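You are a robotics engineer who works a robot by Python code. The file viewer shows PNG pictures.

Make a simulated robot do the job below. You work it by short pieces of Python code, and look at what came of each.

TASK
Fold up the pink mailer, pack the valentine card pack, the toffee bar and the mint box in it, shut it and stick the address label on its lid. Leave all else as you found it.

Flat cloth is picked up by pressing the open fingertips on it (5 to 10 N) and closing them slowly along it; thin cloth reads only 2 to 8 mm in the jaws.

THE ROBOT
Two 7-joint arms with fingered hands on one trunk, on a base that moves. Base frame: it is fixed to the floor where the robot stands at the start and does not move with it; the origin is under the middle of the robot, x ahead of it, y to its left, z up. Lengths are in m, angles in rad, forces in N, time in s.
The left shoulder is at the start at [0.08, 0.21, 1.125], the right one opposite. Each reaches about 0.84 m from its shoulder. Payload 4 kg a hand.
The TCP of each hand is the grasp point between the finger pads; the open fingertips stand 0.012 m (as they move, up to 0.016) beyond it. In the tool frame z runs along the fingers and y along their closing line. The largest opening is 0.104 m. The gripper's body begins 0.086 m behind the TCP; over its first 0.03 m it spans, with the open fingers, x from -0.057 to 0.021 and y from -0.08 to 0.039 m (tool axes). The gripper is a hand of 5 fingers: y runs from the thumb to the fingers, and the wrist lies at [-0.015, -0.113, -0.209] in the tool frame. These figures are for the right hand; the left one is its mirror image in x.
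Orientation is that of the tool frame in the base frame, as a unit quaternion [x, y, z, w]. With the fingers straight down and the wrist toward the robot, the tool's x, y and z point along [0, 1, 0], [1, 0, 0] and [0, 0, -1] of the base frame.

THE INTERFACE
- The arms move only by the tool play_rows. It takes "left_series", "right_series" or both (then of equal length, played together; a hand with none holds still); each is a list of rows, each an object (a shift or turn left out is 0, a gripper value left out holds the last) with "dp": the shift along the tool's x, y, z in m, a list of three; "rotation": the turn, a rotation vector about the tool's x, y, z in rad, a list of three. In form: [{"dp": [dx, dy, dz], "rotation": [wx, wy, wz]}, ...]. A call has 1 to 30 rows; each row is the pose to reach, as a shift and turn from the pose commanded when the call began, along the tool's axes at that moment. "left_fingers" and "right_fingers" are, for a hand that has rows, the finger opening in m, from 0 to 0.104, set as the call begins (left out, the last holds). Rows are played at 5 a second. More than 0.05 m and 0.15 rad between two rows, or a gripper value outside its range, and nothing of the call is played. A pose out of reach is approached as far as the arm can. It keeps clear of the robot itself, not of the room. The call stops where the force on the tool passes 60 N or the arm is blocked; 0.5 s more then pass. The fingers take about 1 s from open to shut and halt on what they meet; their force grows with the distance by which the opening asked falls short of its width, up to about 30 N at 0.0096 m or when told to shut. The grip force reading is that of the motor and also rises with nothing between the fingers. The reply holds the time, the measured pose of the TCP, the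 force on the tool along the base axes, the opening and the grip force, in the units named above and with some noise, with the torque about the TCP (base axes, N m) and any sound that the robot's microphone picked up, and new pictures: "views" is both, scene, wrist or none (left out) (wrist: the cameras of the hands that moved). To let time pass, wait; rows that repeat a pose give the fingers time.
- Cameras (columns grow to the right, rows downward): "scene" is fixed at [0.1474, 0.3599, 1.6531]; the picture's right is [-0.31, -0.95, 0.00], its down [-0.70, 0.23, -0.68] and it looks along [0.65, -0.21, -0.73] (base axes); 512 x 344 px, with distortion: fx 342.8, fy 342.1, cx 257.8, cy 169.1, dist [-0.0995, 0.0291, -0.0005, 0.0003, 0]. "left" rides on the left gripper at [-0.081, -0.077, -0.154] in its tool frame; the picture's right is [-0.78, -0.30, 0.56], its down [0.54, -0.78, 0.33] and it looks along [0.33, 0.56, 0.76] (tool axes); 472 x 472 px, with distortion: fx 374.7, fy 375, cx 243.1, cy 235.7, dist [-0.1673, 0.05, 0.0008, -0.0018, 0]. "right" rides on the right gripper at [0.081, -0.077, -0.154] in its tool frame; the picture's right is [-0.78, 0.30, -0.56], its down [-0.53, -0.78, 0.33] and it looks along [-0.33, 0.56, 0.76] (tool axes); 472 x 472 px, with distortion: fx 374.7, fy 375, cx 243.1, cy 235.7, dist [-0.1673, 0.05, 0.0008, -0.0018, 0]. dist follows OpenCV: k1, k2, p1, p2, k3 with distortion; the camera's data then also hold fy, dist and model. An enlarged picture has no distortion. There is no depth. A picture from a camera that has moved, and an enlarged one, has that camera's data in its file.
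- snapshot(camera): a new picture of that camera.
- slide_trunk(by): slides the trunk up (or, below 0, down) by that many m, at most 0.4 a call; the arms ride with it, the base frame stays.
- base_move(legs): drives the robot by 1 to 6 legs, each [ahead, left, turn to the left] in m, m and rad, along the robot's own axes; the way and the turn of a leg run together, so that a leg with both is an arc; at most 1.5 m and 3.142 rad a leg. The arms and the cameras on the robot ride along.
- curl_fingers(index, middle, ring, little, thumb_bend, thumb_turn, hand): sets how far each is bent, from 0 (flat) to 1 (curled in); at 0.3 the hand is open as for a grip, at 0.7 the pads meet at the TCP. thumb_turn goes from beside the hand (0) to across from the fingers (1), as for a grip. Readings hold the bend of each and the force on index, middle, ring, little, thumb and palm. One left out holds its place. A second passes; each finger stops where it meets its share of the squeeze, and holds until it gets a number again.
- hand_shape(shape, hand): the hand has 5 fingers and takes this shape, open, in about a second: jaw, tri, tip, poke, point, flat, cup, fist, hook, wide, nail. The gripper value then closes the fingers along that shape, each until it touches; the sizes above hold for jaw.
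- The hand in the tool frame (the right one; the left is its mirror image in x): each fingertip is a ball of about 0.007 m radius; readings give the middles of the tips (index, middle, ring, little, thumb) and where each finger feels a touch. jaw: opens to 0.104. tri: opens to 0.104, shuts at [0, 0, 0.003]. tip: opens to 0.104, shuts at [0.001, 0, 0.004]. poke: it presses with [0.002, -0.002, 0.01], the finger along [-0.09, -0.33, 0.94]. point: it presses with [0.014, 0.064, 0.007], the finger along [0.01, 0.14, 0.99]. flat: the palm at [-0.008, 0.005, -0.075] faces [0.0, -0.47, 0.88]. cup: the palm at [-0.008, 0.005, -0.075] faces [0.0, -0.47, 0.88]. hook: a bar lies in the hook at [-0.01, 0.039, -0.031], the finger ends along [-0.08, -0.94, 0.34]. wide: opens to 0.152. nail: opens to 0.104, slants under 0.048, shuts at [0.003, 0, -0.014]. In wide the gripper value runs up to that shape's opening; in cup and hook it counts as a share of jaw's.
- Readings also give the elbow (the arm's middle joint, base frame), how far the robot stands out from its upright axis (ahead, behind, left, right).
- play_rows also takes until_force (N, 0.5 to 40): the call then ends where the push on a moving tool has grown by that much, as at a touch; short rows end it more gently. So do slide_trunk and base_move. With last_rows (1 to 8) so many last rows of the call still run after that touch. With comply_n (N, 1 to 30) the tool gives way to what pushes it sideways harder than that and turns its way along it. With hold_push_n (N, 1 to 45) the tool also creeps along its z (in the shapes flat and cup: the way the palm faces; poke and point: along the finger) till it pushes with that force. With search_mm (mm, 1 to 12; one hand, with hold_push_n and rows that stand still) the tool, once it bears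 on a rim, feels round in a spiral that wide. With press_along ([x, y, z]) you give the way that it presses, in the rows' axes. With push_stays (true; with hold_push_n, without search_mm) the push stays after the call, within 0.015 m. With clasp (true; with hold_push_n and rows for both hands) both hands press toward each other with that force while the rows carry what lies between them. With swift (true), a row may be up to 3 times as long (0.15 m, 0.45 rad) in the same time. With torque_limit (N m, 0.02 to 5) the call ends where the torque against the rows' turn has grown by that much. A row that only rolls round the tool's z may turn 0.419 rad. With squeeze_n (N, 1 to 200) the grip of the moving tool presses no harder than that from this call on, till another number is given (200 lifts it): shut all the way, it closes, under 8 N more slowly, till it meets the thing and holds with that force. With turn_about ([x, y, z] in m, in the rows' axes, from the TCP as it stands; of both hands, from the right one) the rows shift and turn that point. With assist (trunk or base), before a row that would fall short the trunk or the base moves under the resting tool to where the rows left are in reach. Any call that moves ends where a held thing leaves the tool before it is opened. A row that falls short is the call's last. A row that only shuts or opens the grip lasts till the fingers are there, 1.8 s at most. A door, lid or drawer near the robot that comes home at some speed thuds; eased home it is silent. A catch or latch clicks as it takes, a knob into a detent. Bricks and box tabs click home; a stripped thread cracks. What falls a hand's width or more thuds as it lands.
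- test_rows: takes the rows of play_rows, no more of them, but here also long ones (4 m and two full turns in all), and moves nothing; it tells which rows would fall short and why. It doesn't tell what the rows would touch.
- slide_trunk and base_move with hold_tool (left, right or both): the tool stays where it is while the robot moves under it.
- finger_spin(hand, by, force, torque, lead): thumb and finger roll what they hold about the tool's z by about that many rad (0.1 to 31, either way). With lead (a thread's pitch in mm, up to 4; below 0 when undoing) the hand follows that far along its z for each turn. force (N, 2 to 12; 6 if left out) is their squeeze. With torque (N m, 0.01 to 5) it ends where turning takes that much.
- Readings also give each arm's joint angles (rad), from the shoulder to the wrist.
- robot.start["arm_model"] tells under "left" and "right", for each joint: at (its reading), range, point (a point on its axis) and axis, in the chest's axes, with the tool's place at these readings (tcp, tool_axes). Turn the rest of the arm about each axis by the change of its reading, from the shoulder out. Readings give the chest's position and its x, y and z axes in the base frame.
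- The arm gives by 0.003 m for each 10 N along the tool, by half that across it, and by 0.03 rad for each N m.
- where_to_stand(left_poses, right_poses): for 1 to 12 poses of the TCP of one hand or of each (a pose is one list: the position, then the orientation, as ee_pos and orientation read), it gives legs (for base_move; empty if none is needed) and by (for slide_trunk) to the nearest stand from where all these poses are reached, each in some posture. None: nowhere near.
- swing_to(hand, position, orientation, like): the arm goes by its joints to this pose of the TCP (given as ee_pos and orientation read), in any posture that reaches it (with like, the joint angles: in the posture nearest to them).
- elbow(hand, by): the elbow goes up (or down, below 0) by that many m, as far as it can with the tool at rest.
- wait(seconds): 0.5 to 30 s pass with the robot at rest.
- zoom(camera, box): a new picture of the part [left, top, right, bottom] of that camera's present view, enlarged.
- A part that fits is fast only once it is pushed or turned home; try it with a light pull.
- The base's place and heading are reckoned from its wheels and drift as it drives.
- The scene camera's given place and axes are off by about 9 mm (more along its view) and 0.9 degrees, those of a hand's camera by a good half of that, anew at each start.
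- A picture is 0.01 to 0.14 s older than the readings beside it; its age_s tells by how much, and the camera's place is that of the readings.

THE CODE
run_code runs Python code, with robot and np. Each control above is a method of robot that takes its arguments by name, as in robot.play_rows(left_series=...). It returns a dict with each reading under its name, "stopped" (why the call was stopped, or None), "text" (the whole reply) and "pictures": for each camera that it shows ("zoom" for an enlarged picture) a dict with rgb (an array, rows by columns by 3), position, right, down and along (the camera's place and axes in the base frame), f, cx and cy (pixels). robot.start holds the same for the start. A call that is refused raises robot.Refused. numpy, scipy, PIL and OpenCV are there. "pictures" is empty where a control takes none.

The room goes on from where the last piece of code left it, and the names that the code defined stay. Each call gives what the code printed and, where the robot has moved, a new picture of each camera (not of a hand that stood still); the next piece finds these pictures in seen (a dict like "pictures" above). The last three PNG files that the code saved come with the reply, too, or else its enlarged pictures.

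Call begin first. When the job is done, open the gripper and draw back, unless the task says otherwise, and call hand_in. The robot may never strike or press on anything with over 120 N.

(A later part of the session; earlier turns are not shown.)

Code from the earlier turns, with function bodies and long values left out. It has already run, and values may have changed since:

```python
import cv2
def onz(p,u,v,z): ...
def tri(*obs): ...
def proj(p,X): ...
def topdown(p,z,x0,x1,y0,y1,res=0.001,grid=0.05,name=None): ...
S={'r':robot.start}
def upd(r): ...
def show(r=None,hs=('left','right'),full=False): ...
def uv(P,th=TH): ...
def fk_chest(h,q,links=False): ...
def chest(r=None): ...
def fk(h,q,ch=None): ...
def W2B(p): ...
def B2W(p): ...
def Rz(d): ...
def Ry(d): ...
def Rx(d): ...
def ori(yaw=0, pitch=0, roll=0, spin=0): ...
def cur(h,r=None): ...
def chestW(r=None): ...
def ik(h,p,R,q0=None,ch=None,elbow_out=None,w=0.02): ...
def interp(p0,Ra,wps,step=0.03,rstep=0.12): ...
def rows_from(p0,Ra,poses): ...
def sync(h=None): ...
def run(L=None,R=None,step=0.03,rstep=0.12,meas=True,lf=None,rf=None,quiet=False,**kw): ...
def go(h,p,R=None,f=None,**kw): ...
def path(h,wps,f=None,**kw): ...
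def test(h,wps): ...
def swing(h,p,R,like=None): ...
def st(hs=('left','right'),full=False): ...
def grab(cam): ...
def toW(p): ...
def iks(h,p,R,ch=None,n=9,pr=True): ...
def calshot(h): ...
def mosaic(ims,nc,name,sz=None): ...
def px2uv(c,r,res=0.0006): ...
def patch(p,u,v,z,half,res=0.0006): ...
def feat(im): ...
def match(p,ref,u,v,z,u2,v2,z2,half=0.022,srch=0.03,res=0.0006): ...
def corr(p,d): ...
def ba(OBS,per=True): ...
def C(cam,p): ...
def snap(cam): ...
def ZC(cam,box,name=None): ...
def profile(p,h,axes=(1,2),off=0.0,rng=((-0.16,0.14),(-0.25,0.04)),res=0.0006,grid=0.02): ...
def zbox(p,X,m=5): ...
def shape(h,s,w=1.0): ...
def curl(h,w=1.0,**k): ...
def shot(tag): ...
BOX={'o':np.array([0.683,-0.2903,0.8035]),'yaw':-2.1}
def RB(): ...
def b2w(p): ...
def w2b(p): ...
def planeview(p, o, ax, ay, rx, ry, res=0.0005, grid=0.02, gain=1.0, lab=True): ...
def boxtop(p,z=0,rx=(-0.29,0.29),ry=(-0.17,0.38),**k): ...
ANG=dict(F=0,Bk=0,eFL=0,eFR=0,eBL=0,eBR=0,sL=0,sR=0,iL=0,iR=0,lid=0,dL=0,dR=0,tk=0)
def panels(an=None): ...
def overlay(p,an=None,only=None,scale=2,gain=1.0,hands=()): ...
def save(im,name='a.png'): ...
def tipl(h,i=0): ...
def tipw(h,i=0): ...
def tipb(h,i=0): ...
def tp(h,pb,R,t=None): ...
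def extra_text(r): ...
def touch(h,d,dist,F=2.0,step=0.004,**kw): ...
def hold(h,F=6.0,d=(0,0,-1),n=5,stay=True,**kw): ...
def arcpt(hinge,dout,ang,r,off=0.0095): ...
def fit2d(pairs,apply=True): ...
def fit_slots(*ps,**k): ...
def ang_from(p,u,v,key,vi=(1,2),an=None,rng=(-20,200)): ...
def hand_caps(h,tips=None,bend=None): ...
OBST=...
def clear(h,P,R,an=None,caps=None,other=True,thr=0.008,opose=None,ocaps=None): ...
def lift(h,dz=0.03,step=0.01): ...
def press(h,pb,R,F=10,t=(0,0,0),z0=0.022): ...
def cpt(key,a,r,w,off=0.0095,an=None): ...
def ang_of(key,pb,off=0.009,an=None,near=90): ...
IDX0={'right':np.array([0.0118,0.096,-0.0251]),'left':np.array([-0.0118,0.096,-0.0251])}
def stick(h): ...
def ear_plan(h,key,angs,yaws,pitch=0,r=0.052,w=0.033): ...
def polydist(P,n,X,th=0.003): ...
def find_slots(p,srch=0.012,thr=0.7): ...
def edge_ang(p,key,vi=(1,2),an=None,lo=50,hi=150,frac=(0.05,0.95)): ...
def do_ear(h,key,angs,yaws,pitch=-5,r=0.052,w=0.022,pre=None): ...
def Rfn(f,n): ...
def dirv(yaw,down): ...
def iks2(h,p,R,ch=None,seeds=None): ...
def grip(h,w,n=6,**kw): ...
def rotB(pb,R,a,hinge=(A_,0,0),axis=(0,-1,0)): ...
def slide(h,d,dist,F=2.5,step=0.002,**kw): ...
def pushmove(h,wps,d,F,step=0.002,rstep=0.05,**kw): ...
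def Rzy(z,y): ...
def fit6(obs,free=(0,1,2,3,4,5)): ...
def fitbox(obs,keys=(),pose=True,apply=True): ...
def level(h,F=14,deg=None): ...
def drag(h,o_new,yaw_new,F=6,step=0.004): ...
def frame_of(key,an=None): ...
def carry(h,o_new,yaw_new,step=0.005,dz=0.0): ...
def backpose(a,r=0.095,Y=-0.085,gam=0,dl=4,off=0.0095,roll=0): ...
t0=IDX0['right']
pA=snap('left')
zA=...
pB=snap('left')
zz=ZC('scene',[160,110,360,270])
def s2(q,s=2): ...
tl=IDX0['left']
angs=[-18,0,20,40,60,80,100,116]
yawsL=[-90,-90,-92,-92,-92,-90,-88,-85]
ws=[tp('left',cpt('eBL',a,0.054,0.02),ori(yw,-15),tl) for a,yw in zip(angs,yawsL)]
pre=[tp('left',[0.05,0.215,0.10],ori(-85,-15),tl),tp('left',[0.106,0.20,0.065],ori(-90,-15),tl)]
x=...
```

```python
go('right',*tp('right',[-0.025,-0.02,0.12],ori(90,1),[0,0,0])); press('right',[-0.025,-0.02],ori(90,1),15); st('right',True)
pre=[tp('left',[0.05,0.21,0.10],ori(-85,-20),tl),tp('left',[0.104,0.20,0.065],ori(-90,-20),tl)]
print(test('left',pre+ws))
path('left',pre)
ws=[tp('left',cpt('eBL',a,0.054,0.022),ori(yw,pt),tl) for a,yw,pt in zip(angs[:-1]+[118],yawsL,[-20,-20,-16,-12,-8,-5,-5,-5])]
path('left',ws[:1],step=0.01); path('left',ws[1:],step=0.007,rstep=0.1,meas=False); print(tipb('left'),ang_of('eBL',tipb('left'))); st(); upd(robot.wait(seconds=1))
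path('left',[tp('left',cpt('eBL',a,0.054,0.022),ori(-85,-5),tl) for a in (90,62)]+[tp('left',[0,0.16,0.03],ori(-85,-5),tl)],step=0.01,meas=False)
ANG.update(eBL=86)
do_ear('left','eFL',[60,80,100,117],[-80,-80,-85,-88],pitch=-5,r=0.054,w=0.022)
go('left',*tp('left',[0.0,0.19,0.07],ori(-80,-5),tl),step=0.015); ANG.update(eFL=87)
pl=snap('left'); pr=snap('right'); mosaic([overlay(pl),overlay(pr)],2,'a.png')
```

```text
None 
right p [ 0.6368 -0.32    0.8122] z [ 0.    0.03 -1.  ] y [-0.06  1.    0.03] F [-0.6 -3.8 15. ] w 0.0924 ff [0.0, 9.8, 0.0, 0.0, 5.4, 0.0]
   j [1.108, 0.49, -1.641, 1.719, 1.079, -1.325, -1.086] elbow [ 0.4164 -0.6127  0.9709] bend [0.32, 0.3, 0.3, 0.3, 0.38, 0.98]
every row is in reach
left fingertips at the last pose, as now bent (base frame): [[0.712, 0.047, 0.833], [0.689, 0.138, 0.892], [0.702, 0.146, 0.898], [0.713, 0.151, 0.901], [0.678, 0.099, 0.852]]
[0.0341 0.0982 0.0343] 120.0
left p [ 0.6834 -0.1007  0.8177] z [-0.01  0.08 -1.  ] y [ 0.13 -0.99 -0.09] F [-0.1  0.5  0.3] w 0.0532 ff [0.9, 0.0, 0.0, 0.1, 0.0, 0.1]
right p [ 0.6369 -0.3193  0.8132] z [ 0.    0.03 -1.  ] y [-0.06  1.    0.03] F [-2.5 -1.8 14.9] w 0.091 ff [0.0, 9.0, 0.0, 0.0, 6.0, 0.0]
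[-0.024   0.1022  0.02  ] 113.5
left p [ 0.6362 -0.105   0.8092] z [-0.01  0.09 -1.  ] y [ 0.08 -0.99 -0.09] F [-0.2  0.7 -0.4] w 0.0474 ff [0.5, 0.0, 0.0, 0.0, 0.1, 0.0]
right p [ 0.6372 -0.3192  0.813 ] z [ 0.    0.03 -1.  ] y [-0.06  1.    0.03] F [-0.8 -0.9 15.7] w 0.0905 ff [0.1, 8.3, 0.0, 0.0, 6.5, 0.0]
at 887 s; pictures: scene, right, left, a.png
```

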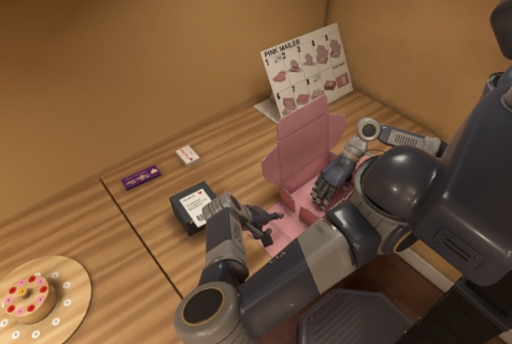

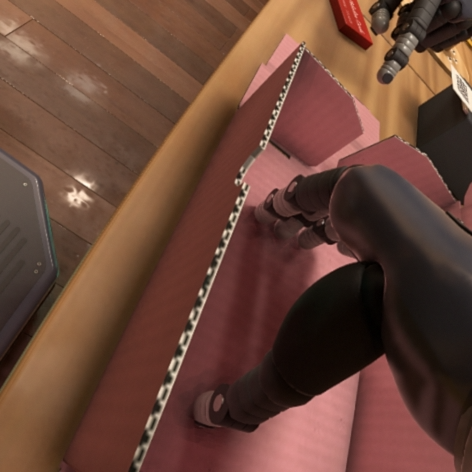

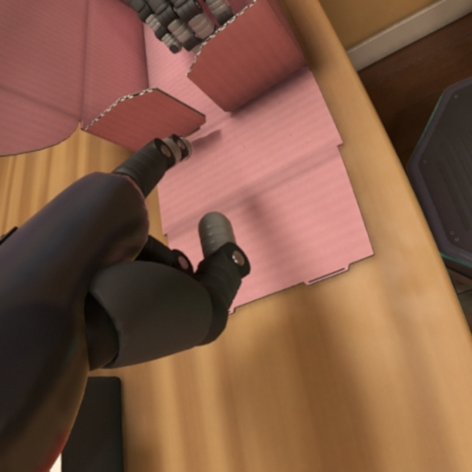

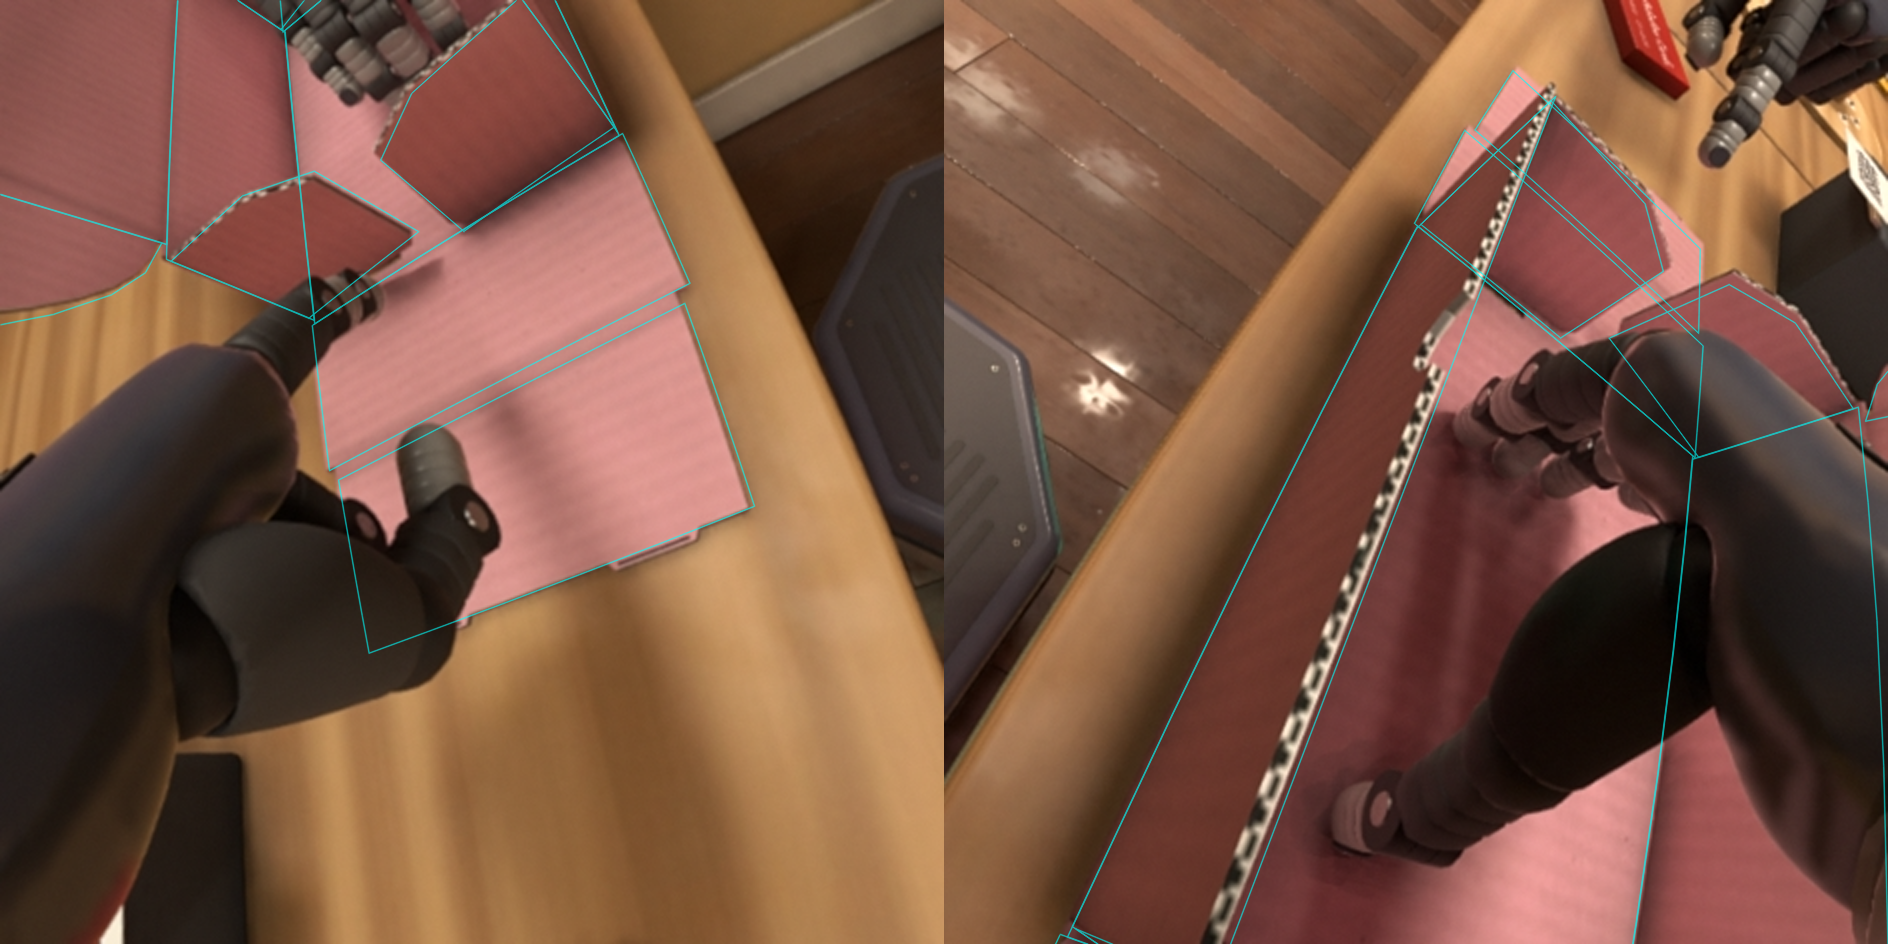

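```python
ANG.update(F=90.5,eFL=86,eBL=84)
for p,q in ((pl,(655,60)),(pl,(943,665)),(pr,(487,5)),(pr,(5,775))): 
    X=onz(p,*s2(q),0.797); print(X,w2b(X))
save(np.hstack([boxtop(pl,z=-0.0015,rx=(-0.3,0.0),ry=(-0.14,-0.05),res=0.0004,grid=0.01)]),'a.png')
```

```text
[ 0.5571 -0.2191  0.797 ] [-0.1012  0.0866 -0.0045]
[0.5444 0.0179 0.797 ] [-0.1016  0.3239 -0.0045]
[ 0.5269 -0.035   0.797 ] [-0.1218  0.272  -0.0045]
[ 0.5576 -0.405   0.797 ] [-0.1104 -0.099  -0.0045]
at 887 s; pictures: a.png
```

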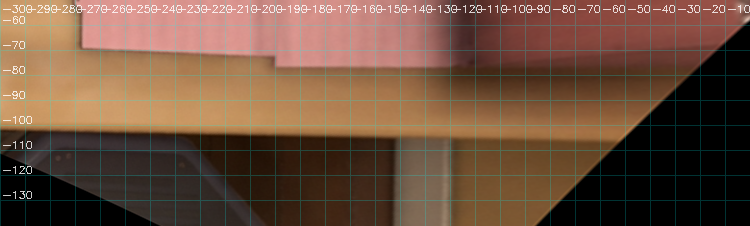

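```python
go('left',*tp('left',[-0.04,0.22,0.14],ori(-70,-5),tl),step=0.02)
Rd=ori(85.5,0,9); print(Rd[:,2])
x=tp('right',[-0.03,-0.005,0.018],Rd,[0,0,0]); print(clear('right',*x,thr=0.003))
x2=tp('right',[-0.064,-0.005,0.018],Rd,[0,0,0]); print(clear('right',*x2,thr=0.004))
lift('right',0.006); go('right',*x,step=0.008); 
x3=tp('right',[-0.064-0.057,-0.005,0.018],Rd,[0,0,0]); print(test('right',[x3]))
go('right',*x3,step=0.004); st('right',True); print(tipb('right',0),tipb('right',4))
P,R=cur('right'); path('right',[(P+[0.02,0,0.005],R),(P+[0.025,0,0.12],RB()@ori(85,0))],step=0.015)
BOX['o']=b2w([-0.057,0,0]); BOX['yaw']-=1.5
pl=snap('left'); pr=snap('right'); mosaic([overlay(pl),overlay(pr)],2,'a.png')
```

```text
[-0.156   0.0123 -0.9877]
[('base', 'middle3', 3)]
[('base', 'middle3', 3), ('F', 'index2', 3), ('F', 'index3', 2), ('F', 'thumb1', -1), ('F', 'thumb2', -2), ('F', 'thumb3', -2)]
every row is in reach
right fingertips at the last pose, as now bent (base frame): [[0.59, -0.055, 0.817], [0.606, -0.049, 0.813], [0.621, -0.043, 0.813], [0.64, -0.04, 0.831], [0.633, -0.164, 0.817]]
right p [ 0.5393 -0.313   0.8204] z [-0.15 -0.   -0.99] y [ 0.03  1.   -0.01] F [-0.   0.5 -0.6] w 0.0961 ff [0.1, 0.1, 0.0, 0.0, 0.2, 0.0]
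   j [1.461, 0.522, -2.101, 1.958, 1.005, -1.312, -0.792] elbow [ 0.3699 -0.635   0.9777] bend [0.32, 0.3, 0.3, 0.3, 0.33, 0.97]
[-0.1252  0.0522  0.0176] [-0.1284 -0.0658  0.0185]
at 901 s; pictures: scene, right, left, a.png
```

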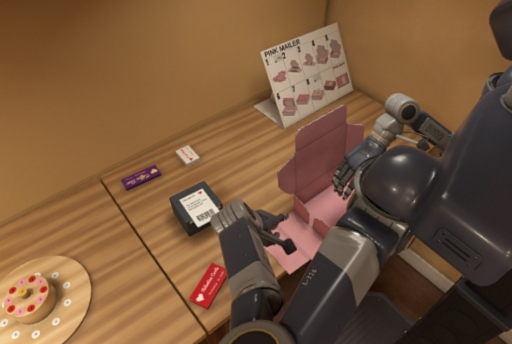

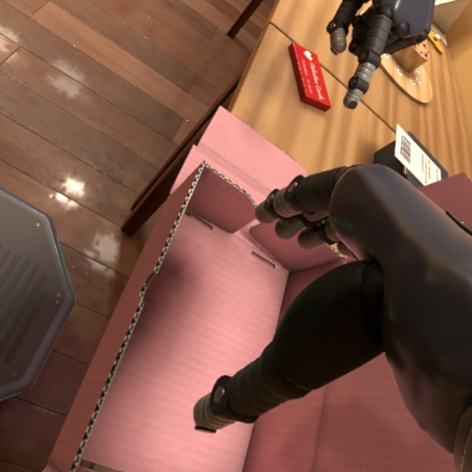

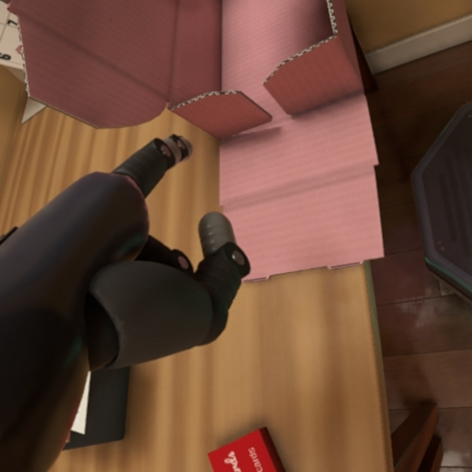

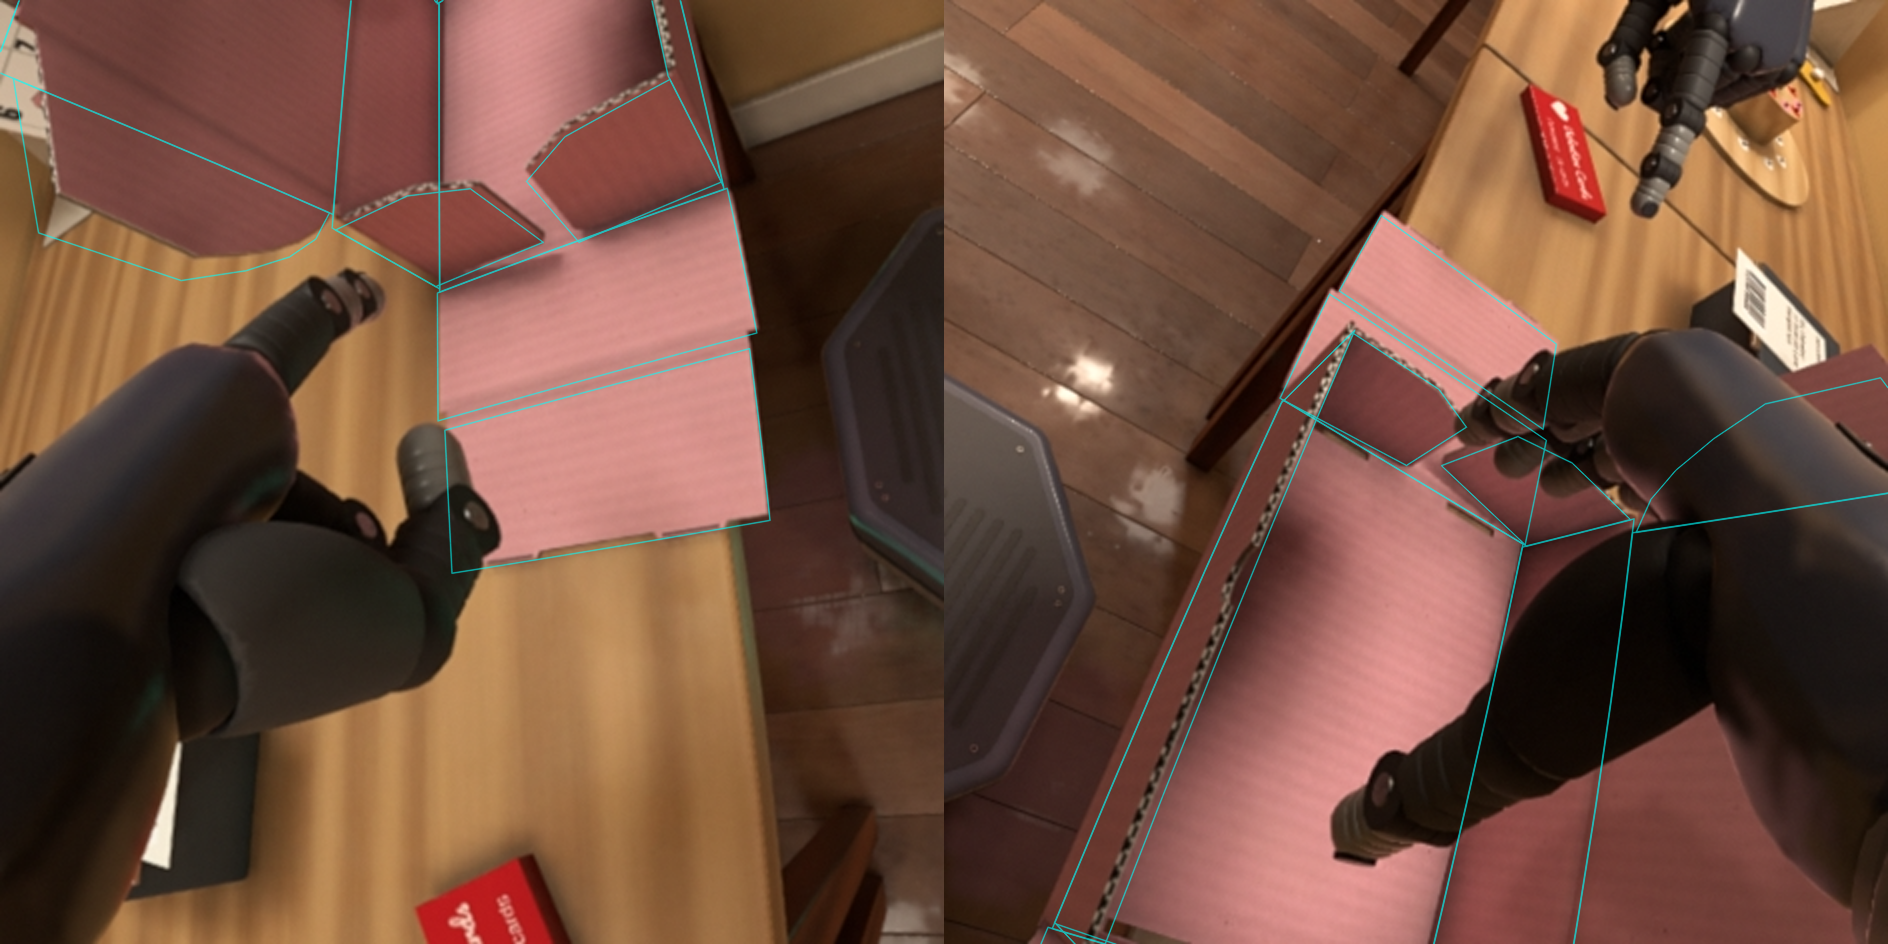

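```python
for q in ((527,858),(417,908)): print('cards',onz(pl,*s2(q),0.812))
sc=snap('scene'); z=ZC('scene',[110,130,290,320]); save(cv2.resize(z['rgb'],None,fx=2,fy=2,interpolation=cv2.INTER_CUBIC),'a.png')
_=topdown(z,0.812,0.5,1.15,-0.12,0.3,res=0.0007,name='b.png')
st(full=True); print(S['r']['robot x, y, heading'])
```

```text
cards [0.6275 0.0838 0.812 ]
cards [0.6791 0.1081 0.812 ]
left p [0.5837 0.0126 0.9232] z [-0.03  0.08 -1.  ] y [ 0.39 -0.92 -0.09] F [ 0.3 -0.1 -0.2] w 0.051 ff [0.0, 0.1, 0.1, 0.0, 0.1, 0.0]
   j [1.719, 1.597, -2.005, 2.107, 1.868, -0.822, -1.019] elbow [0.3114 0.2399 1.2521] bend [0.0, 1.0, 1.0, 1.0, 0.99, 0.87]
right p [ 0.5646 -0.311   0.9387] z [ 0.    0.01 -1.  ] y [0.03 1.   0.01] F [ 0.5 -0.1  0.2] w 0.0961 ff [0.1, 0.1, 0.0, 0.0, 0.0, 0.0]
   j [1.105, 0.494, -1.567, 2.234, 1.012, -1.621, -0.592] elbow [ 0.4137 -0.6129  0.9729] bend [0.32, 0.3, 0.3, 0.3, 0.33, 0.97]
[0.3674, -0.1544, 0.337]
at 903 s; pictures: a.png, b.png
```

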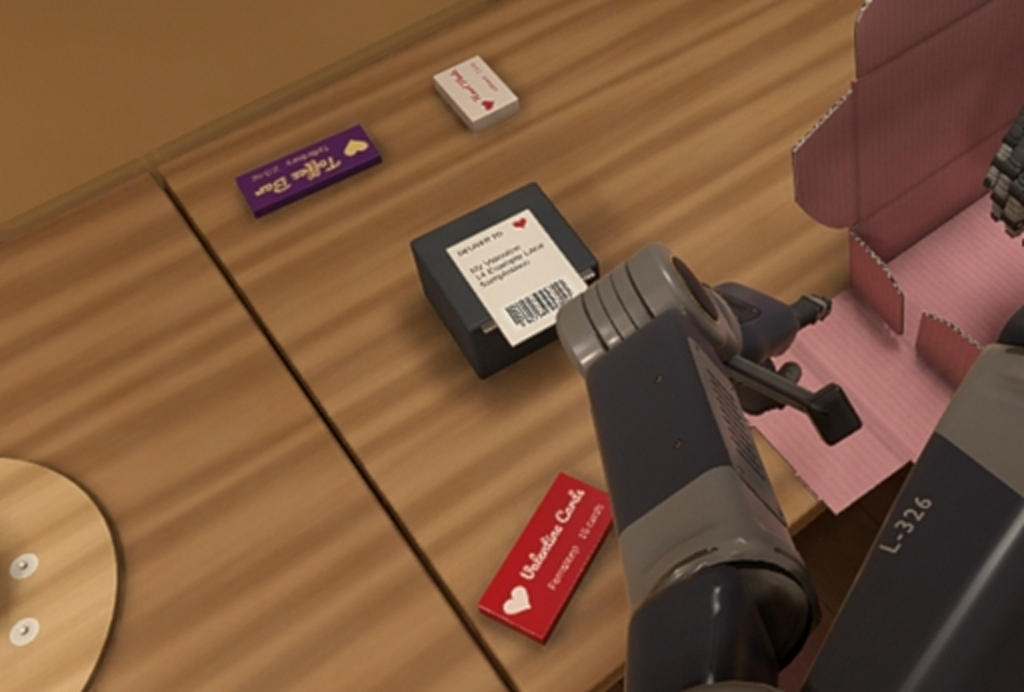

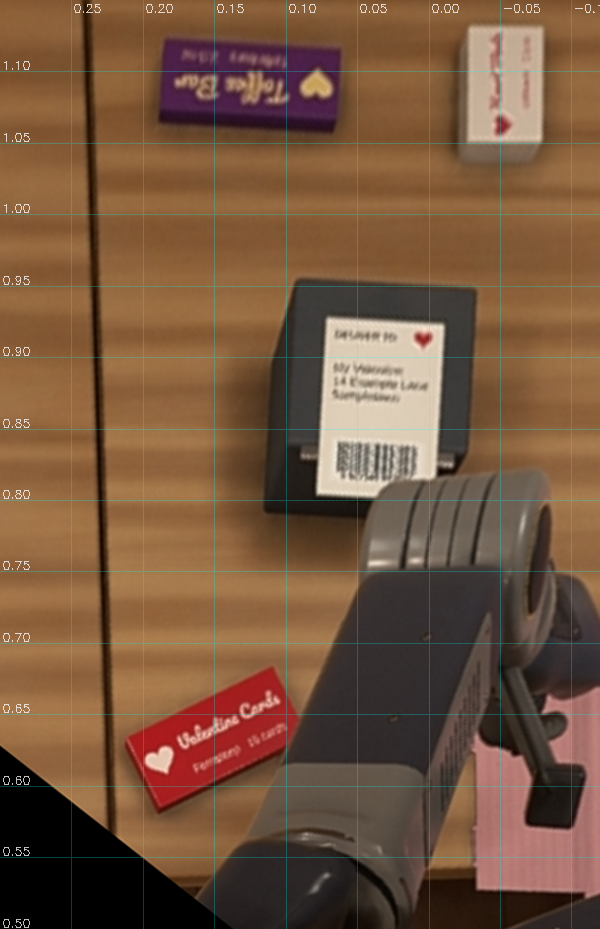

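```python
OBST['cards']=([0.58,0.08,0.8],[0.685,0.215,0.815]); OBST['table']=([0.548,-0.88,0.76],[1.22,1.0,0.80])
run(L=[tp('left',[0.02,0.17,0.2],ori(-70,0),[0,0,0])],R=[tp('right',[0.0,-0.12,0.2],ori(75,0),[0,0,0])])
r=upd(robot.base_move(legs=[[-0.11,0,0]])); print(r['stopped'],extra_text(r),r['robot x, y, heading']); sync()
run(L=[tp('left',[0.0,0.17,0.17],ori(-70,0),[0,0,0])],R=[tp('right',[0.0,-0.17,0.17],ori(70,0),[0,0,0])]); st(full=True); print(chestW()[0])
pl=snap('left'); pr=snap('right'); fit_slots(pl,pr); mosaic([overlay(pl),overlay(pr)],2,'a.png')
```

```text
None  [0.262, -0.185, 0.346]
left p [ 0.601  -0.1332  0.9741] z [-0.  0. -1.] y [ 0.37 -0.93 -0.  ] F [-0.1  0.6 -0.6] w 0.051 ff [0.1, 0.1, 0.1, 0.0, 0.0, 0.0]
   j [1.03, 1.614, -1.808, 1.899, 1.826, -0.735, -0.483] elbow [0.3989 0.215  1.2535] bend [0.0, 1.0, 1.0, 1.0, 0.99, 0.87]
right p [ 0.611  -0.4746  0.9727] z [ 0.01 -0.   -1.  ] y [ 0.32  0.95 -0.  ] F [0.5 0.1 0.4] w 0.0961 ff [0.0, 0.0, 0.1, 0.0, 0.0, 0.0]
   j [1.108, 0.859, -1.108, 1.766, 1.374, -1.62, -0.81] elbow [ 0.345 -0.678  1.034] bend [0.32, 0.3, 0.3, 0.3, 0.33, 0.97]
[ 0.1827 -0.2618  1.2365]
{'LF': 0.71}
{'LB': 0.83}
box o [ 0.5974 -0.2992] yaw -4.09 res mm [1.8 1.8]
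at 911 s; pictures: scene, right, left, a.png
```

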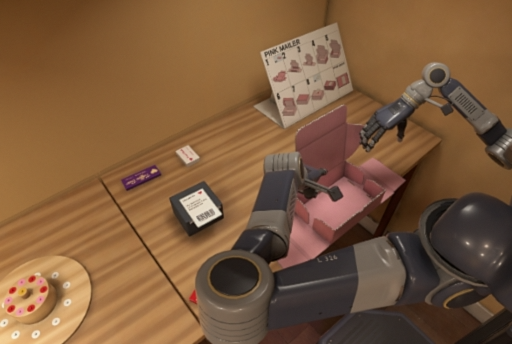

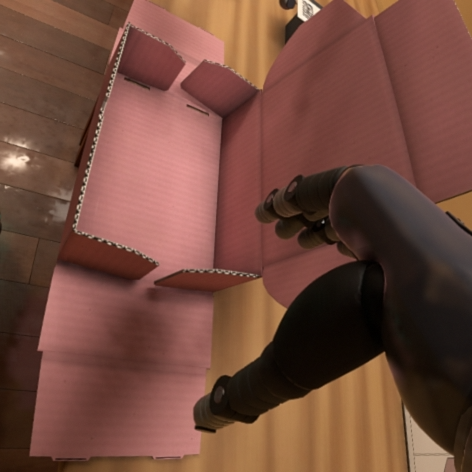

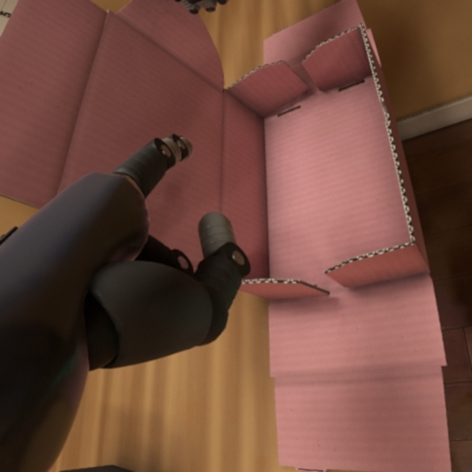

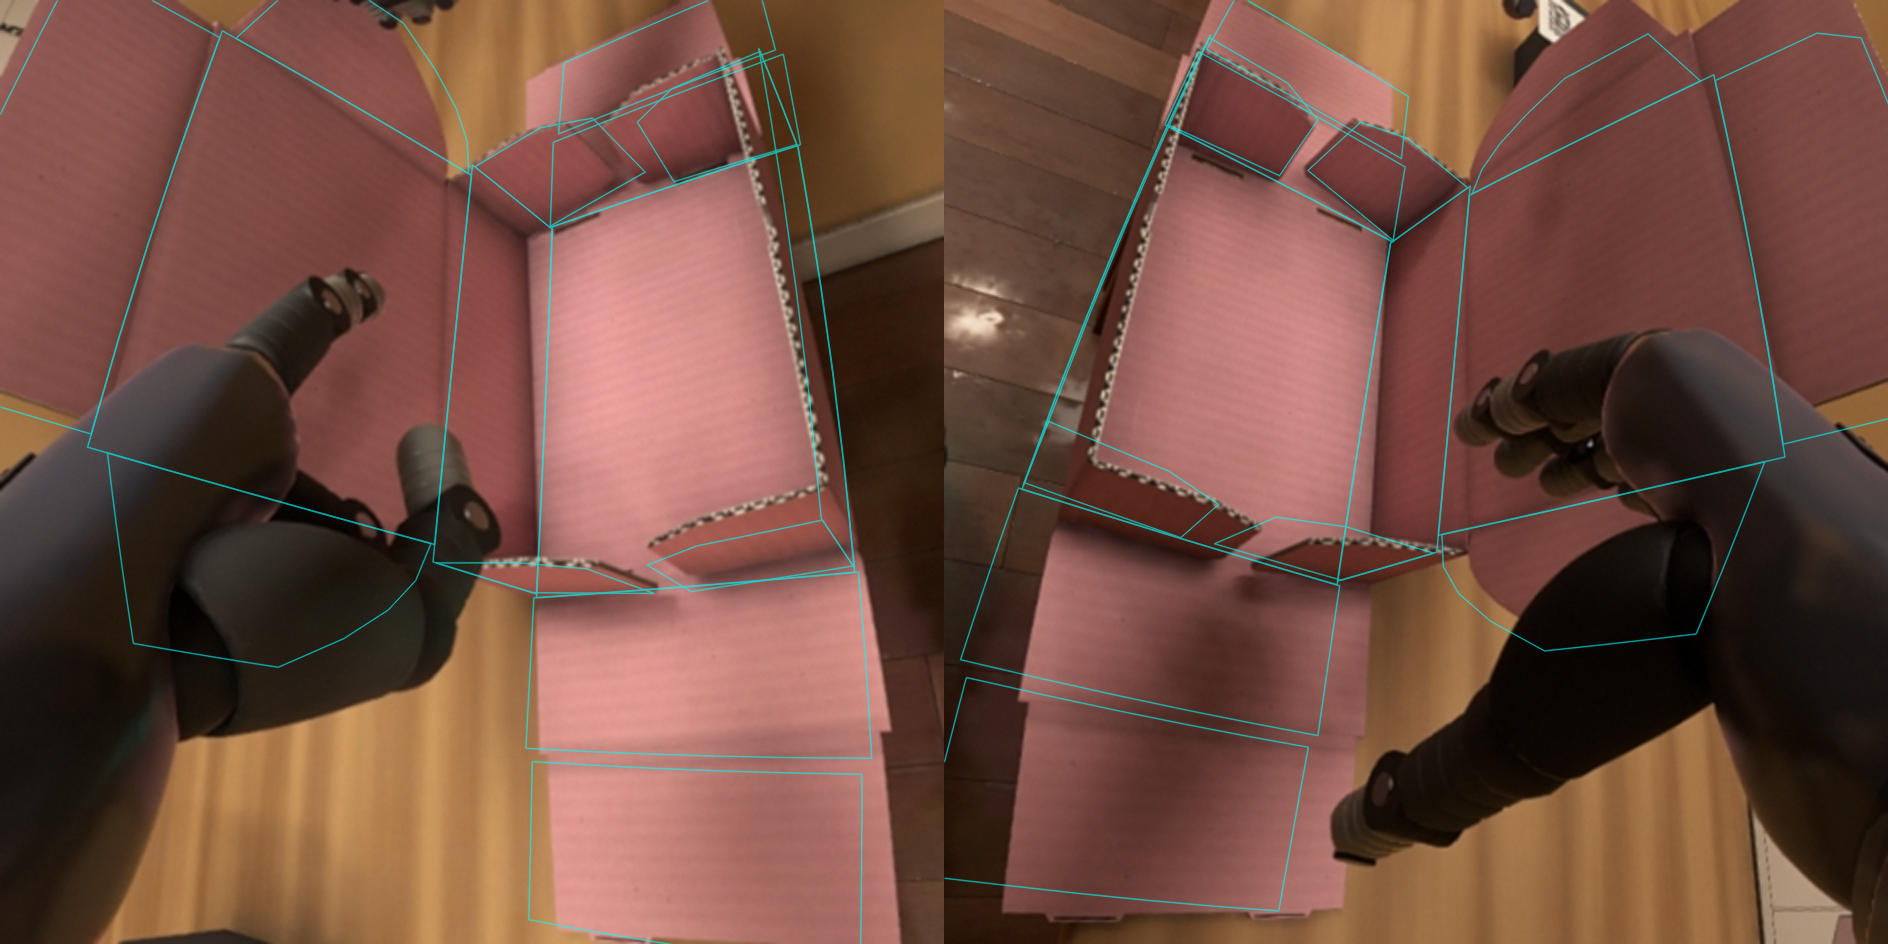

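```python
BOX['o'][:2]=[0.606,-0.303]; BOX['yaw']=1.5
def Rr_(q): return (q[0]-944,q[1])
fitbox([(pl,(890,731),2,(-0.078,0.191,0)),(pl,(822,484),2,('F',1)),(pl,(722,50),2,('F',2)),(pl,(526,82),2,(0.071,-0.268,0)),(pl,(447,180),2,('lid',3)),(pl,(220,33),2,('lid',2)),(pl,(650,545),2,('eFL',2)),(pl,(588,564),2,('eBL',2)),
(pr,Rr_((1002,911)),2,(-0.071,-0.268,0)),(pr,Rr_((1343,907)),2,(0.071,-0.268,0)),(pr,Rr_((1019,700)),2,(-0.078,-0.191,0)),(pr,Rr_((1093,461)),2,('F',2)),(pr,Rr_((1198,46)),2,('F',1)),(pr,Rr_((1690,31)),2,('lid',1)),(pr,Rr_((1258,527)),2,('eFR',2)),(pr,Rr_((1310,542)),2,('eBR',2))],keys=('F','Bk','lid','eFL','eBL','eFR','eBR'))
mosaic([overlay(pl),overlay(pr)],2,'a.png')
save(np.hstack([boxtop(pl,z=-0.0015,rx=(-0.3,-0.1),ry=(-0.1,0.0),res=0.0004,grid=0.01),boxtop(pr,z=-0.0015,rx=(0.1,0.3),ry=(-0.1,0.0),res=0.0004,grid=0.01)]),'b.png')
```

```text
o [ 0.6057 -0.3038  0.8015] yaw 0.8 {'F': 90.0, 'Bk': 81.8, 'lid': -1.1, 'eFL': 88.3, 'eBL': 82.9, 'eFR': 87.6, 'eBR': 83.8} res [-0.4 -1.6  0.3  1.4 -1.1 -0.9  0.3  0.1  0.2  4.7 -1.6 -3.6  0.1 -0.   3.5  0.  -0.2  0.   0.  -0.1 -0.2 -0.3 -0.9  0.1  1.8 -0.6 -0.6  0.9  0.3  0.1  1.2
 -0. ]
at 911 s; pictures: a.png, b.png
```

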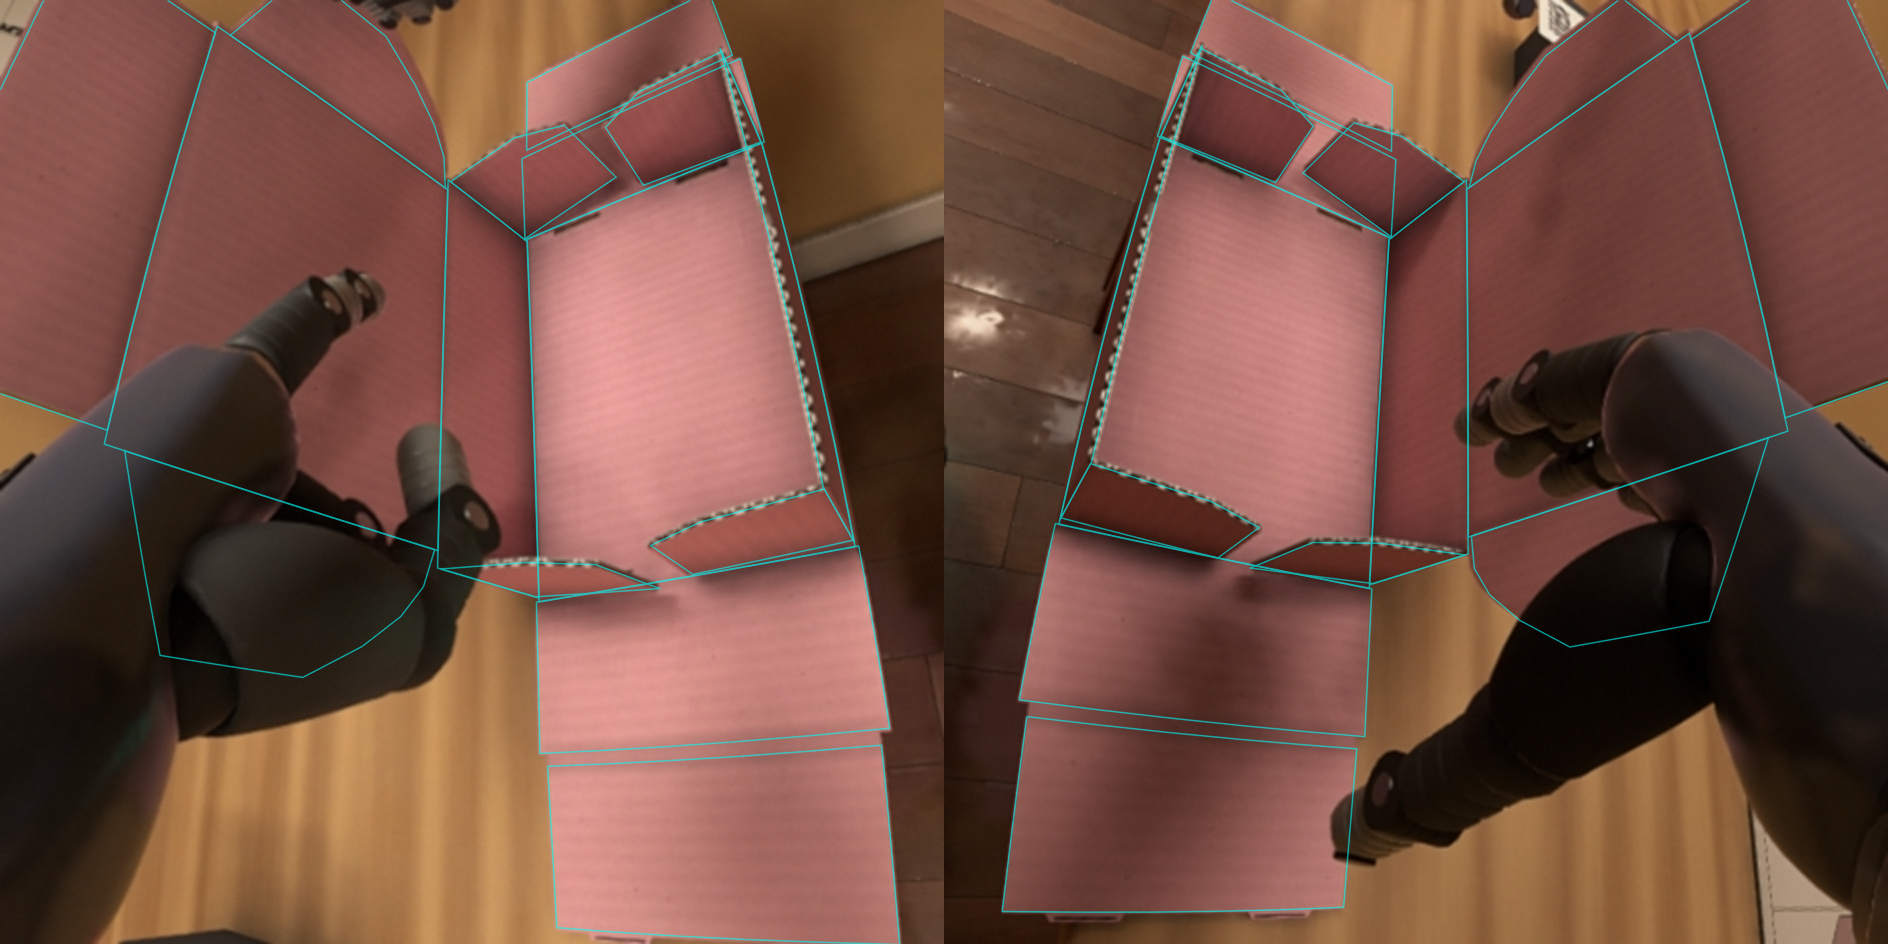

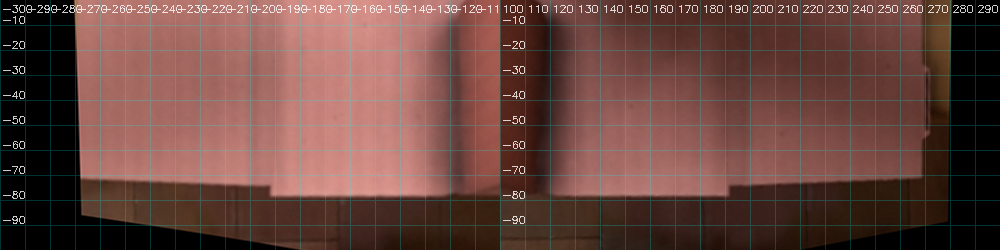

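```python
r=robot.wait(seconds=0.5); upd(r); st('LR',True) if False else None
print(r['text'][:2500])
print(BOX, ANG)
import inspect
```

```text
t: 913.5
left_ee_pos: [0.6111, 0.0811, 0.9723]
left_orientation: [0.935, 0.354, 0.0, -0.002]
left_wrist_force: [0.0, -0.9, 0.9]
left_mean force: [0.14, 0.1, -0.13]
left_moment: [-0.03, 0.01, 0.01]
left_width: 0.051
left_grasp_force: 0.1
left_shape: fingers
left_bend: [0.0, 1.0, 1.0, 1.0, 0.99, 0.87]
left_finger forces: [0.0, 0.0, 0.1, 0.1, 0.1, 0.0]
left_fingertips: [[-0.0119, 0.0962, -0.0247], [0.0103, -0.0067, -0.0575], [0.025, -0.01, -0.0637], [0.0371, -0.01, -0.0673], [-0.0178, 0.0303, -0.0275]]
left_joint angles: [1.03, 1.614, -1.808, 1.897, 1.826, -0.735, -0.483]
left_elbow: [0.3013, 0.3385, 1.2535]
right_ee_pos: [0.7381, -0.2363, 0.9712]
right_orientation: [-0.013, 1.0, -0.001, 0.003]
right_wrist_force: [-0.1, 0.5, -0.5]
right_mean force: [0.51, -0.04, -0.17]
right_moment: [0.01, 0.02, -0.02]
right_width: 0.0961
right_grasp_force: 0.1
right_shape: jaw
right_bend: [0.32, 0.3, 0.3, 0.3, 0.33, 0.97]
right_finger forces: [0.0, 0.0, 0.1, 0.1, 0.1, 0.1]
right_fingertips: [[0.0059, 0.0581, 0.0019], [-0.011, 0.059, 0.0042], [-0.0267, 0.0598, 0.0007], [-0.0432, 0.0566, -0.019], [-0.0005, -0.0597, 0.0007]]
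right_joint angles: [1.105, 0.86, -1.107, 1.766, 1.374, -1.62, -0.808]
right_elbow: [0.5576, -0.5223, 1.0331]
trunk travel left (down, up): [-0.61, 0.23]
robot x, y, heading: [0.2621, -0.185, 0.346]
stands out: [0.5, 0.27, 0.547, 0.488]
chest position: [0.2625, -0.185, 1.2372]
chest axes: [[0.9401, 0.341, -0.0023], [-0.341, 0.9401, 0.0], [0.0022, 0.0008, 1.0]]
{'o': array([ 0.6057, -0.3038,  0.8015]), 'yaw': np.float64(0.821959693127593)} {'F': 89.97699896622922, 'Bk': 81.75362177448744, 'eFL': 88.27210580352606, 'eFR': 87.59078258586702, 'eBL': 82.8601047258557, 'eBR': 83.78988026217952, 'sL': 0, 'sR': 0, 'iL': 0, 'iR': 0, 'lid': -1.062592357803321, 'dL': 0, 'dR': 14, 'tk': 0}
at 914 s; pictures: scene
```

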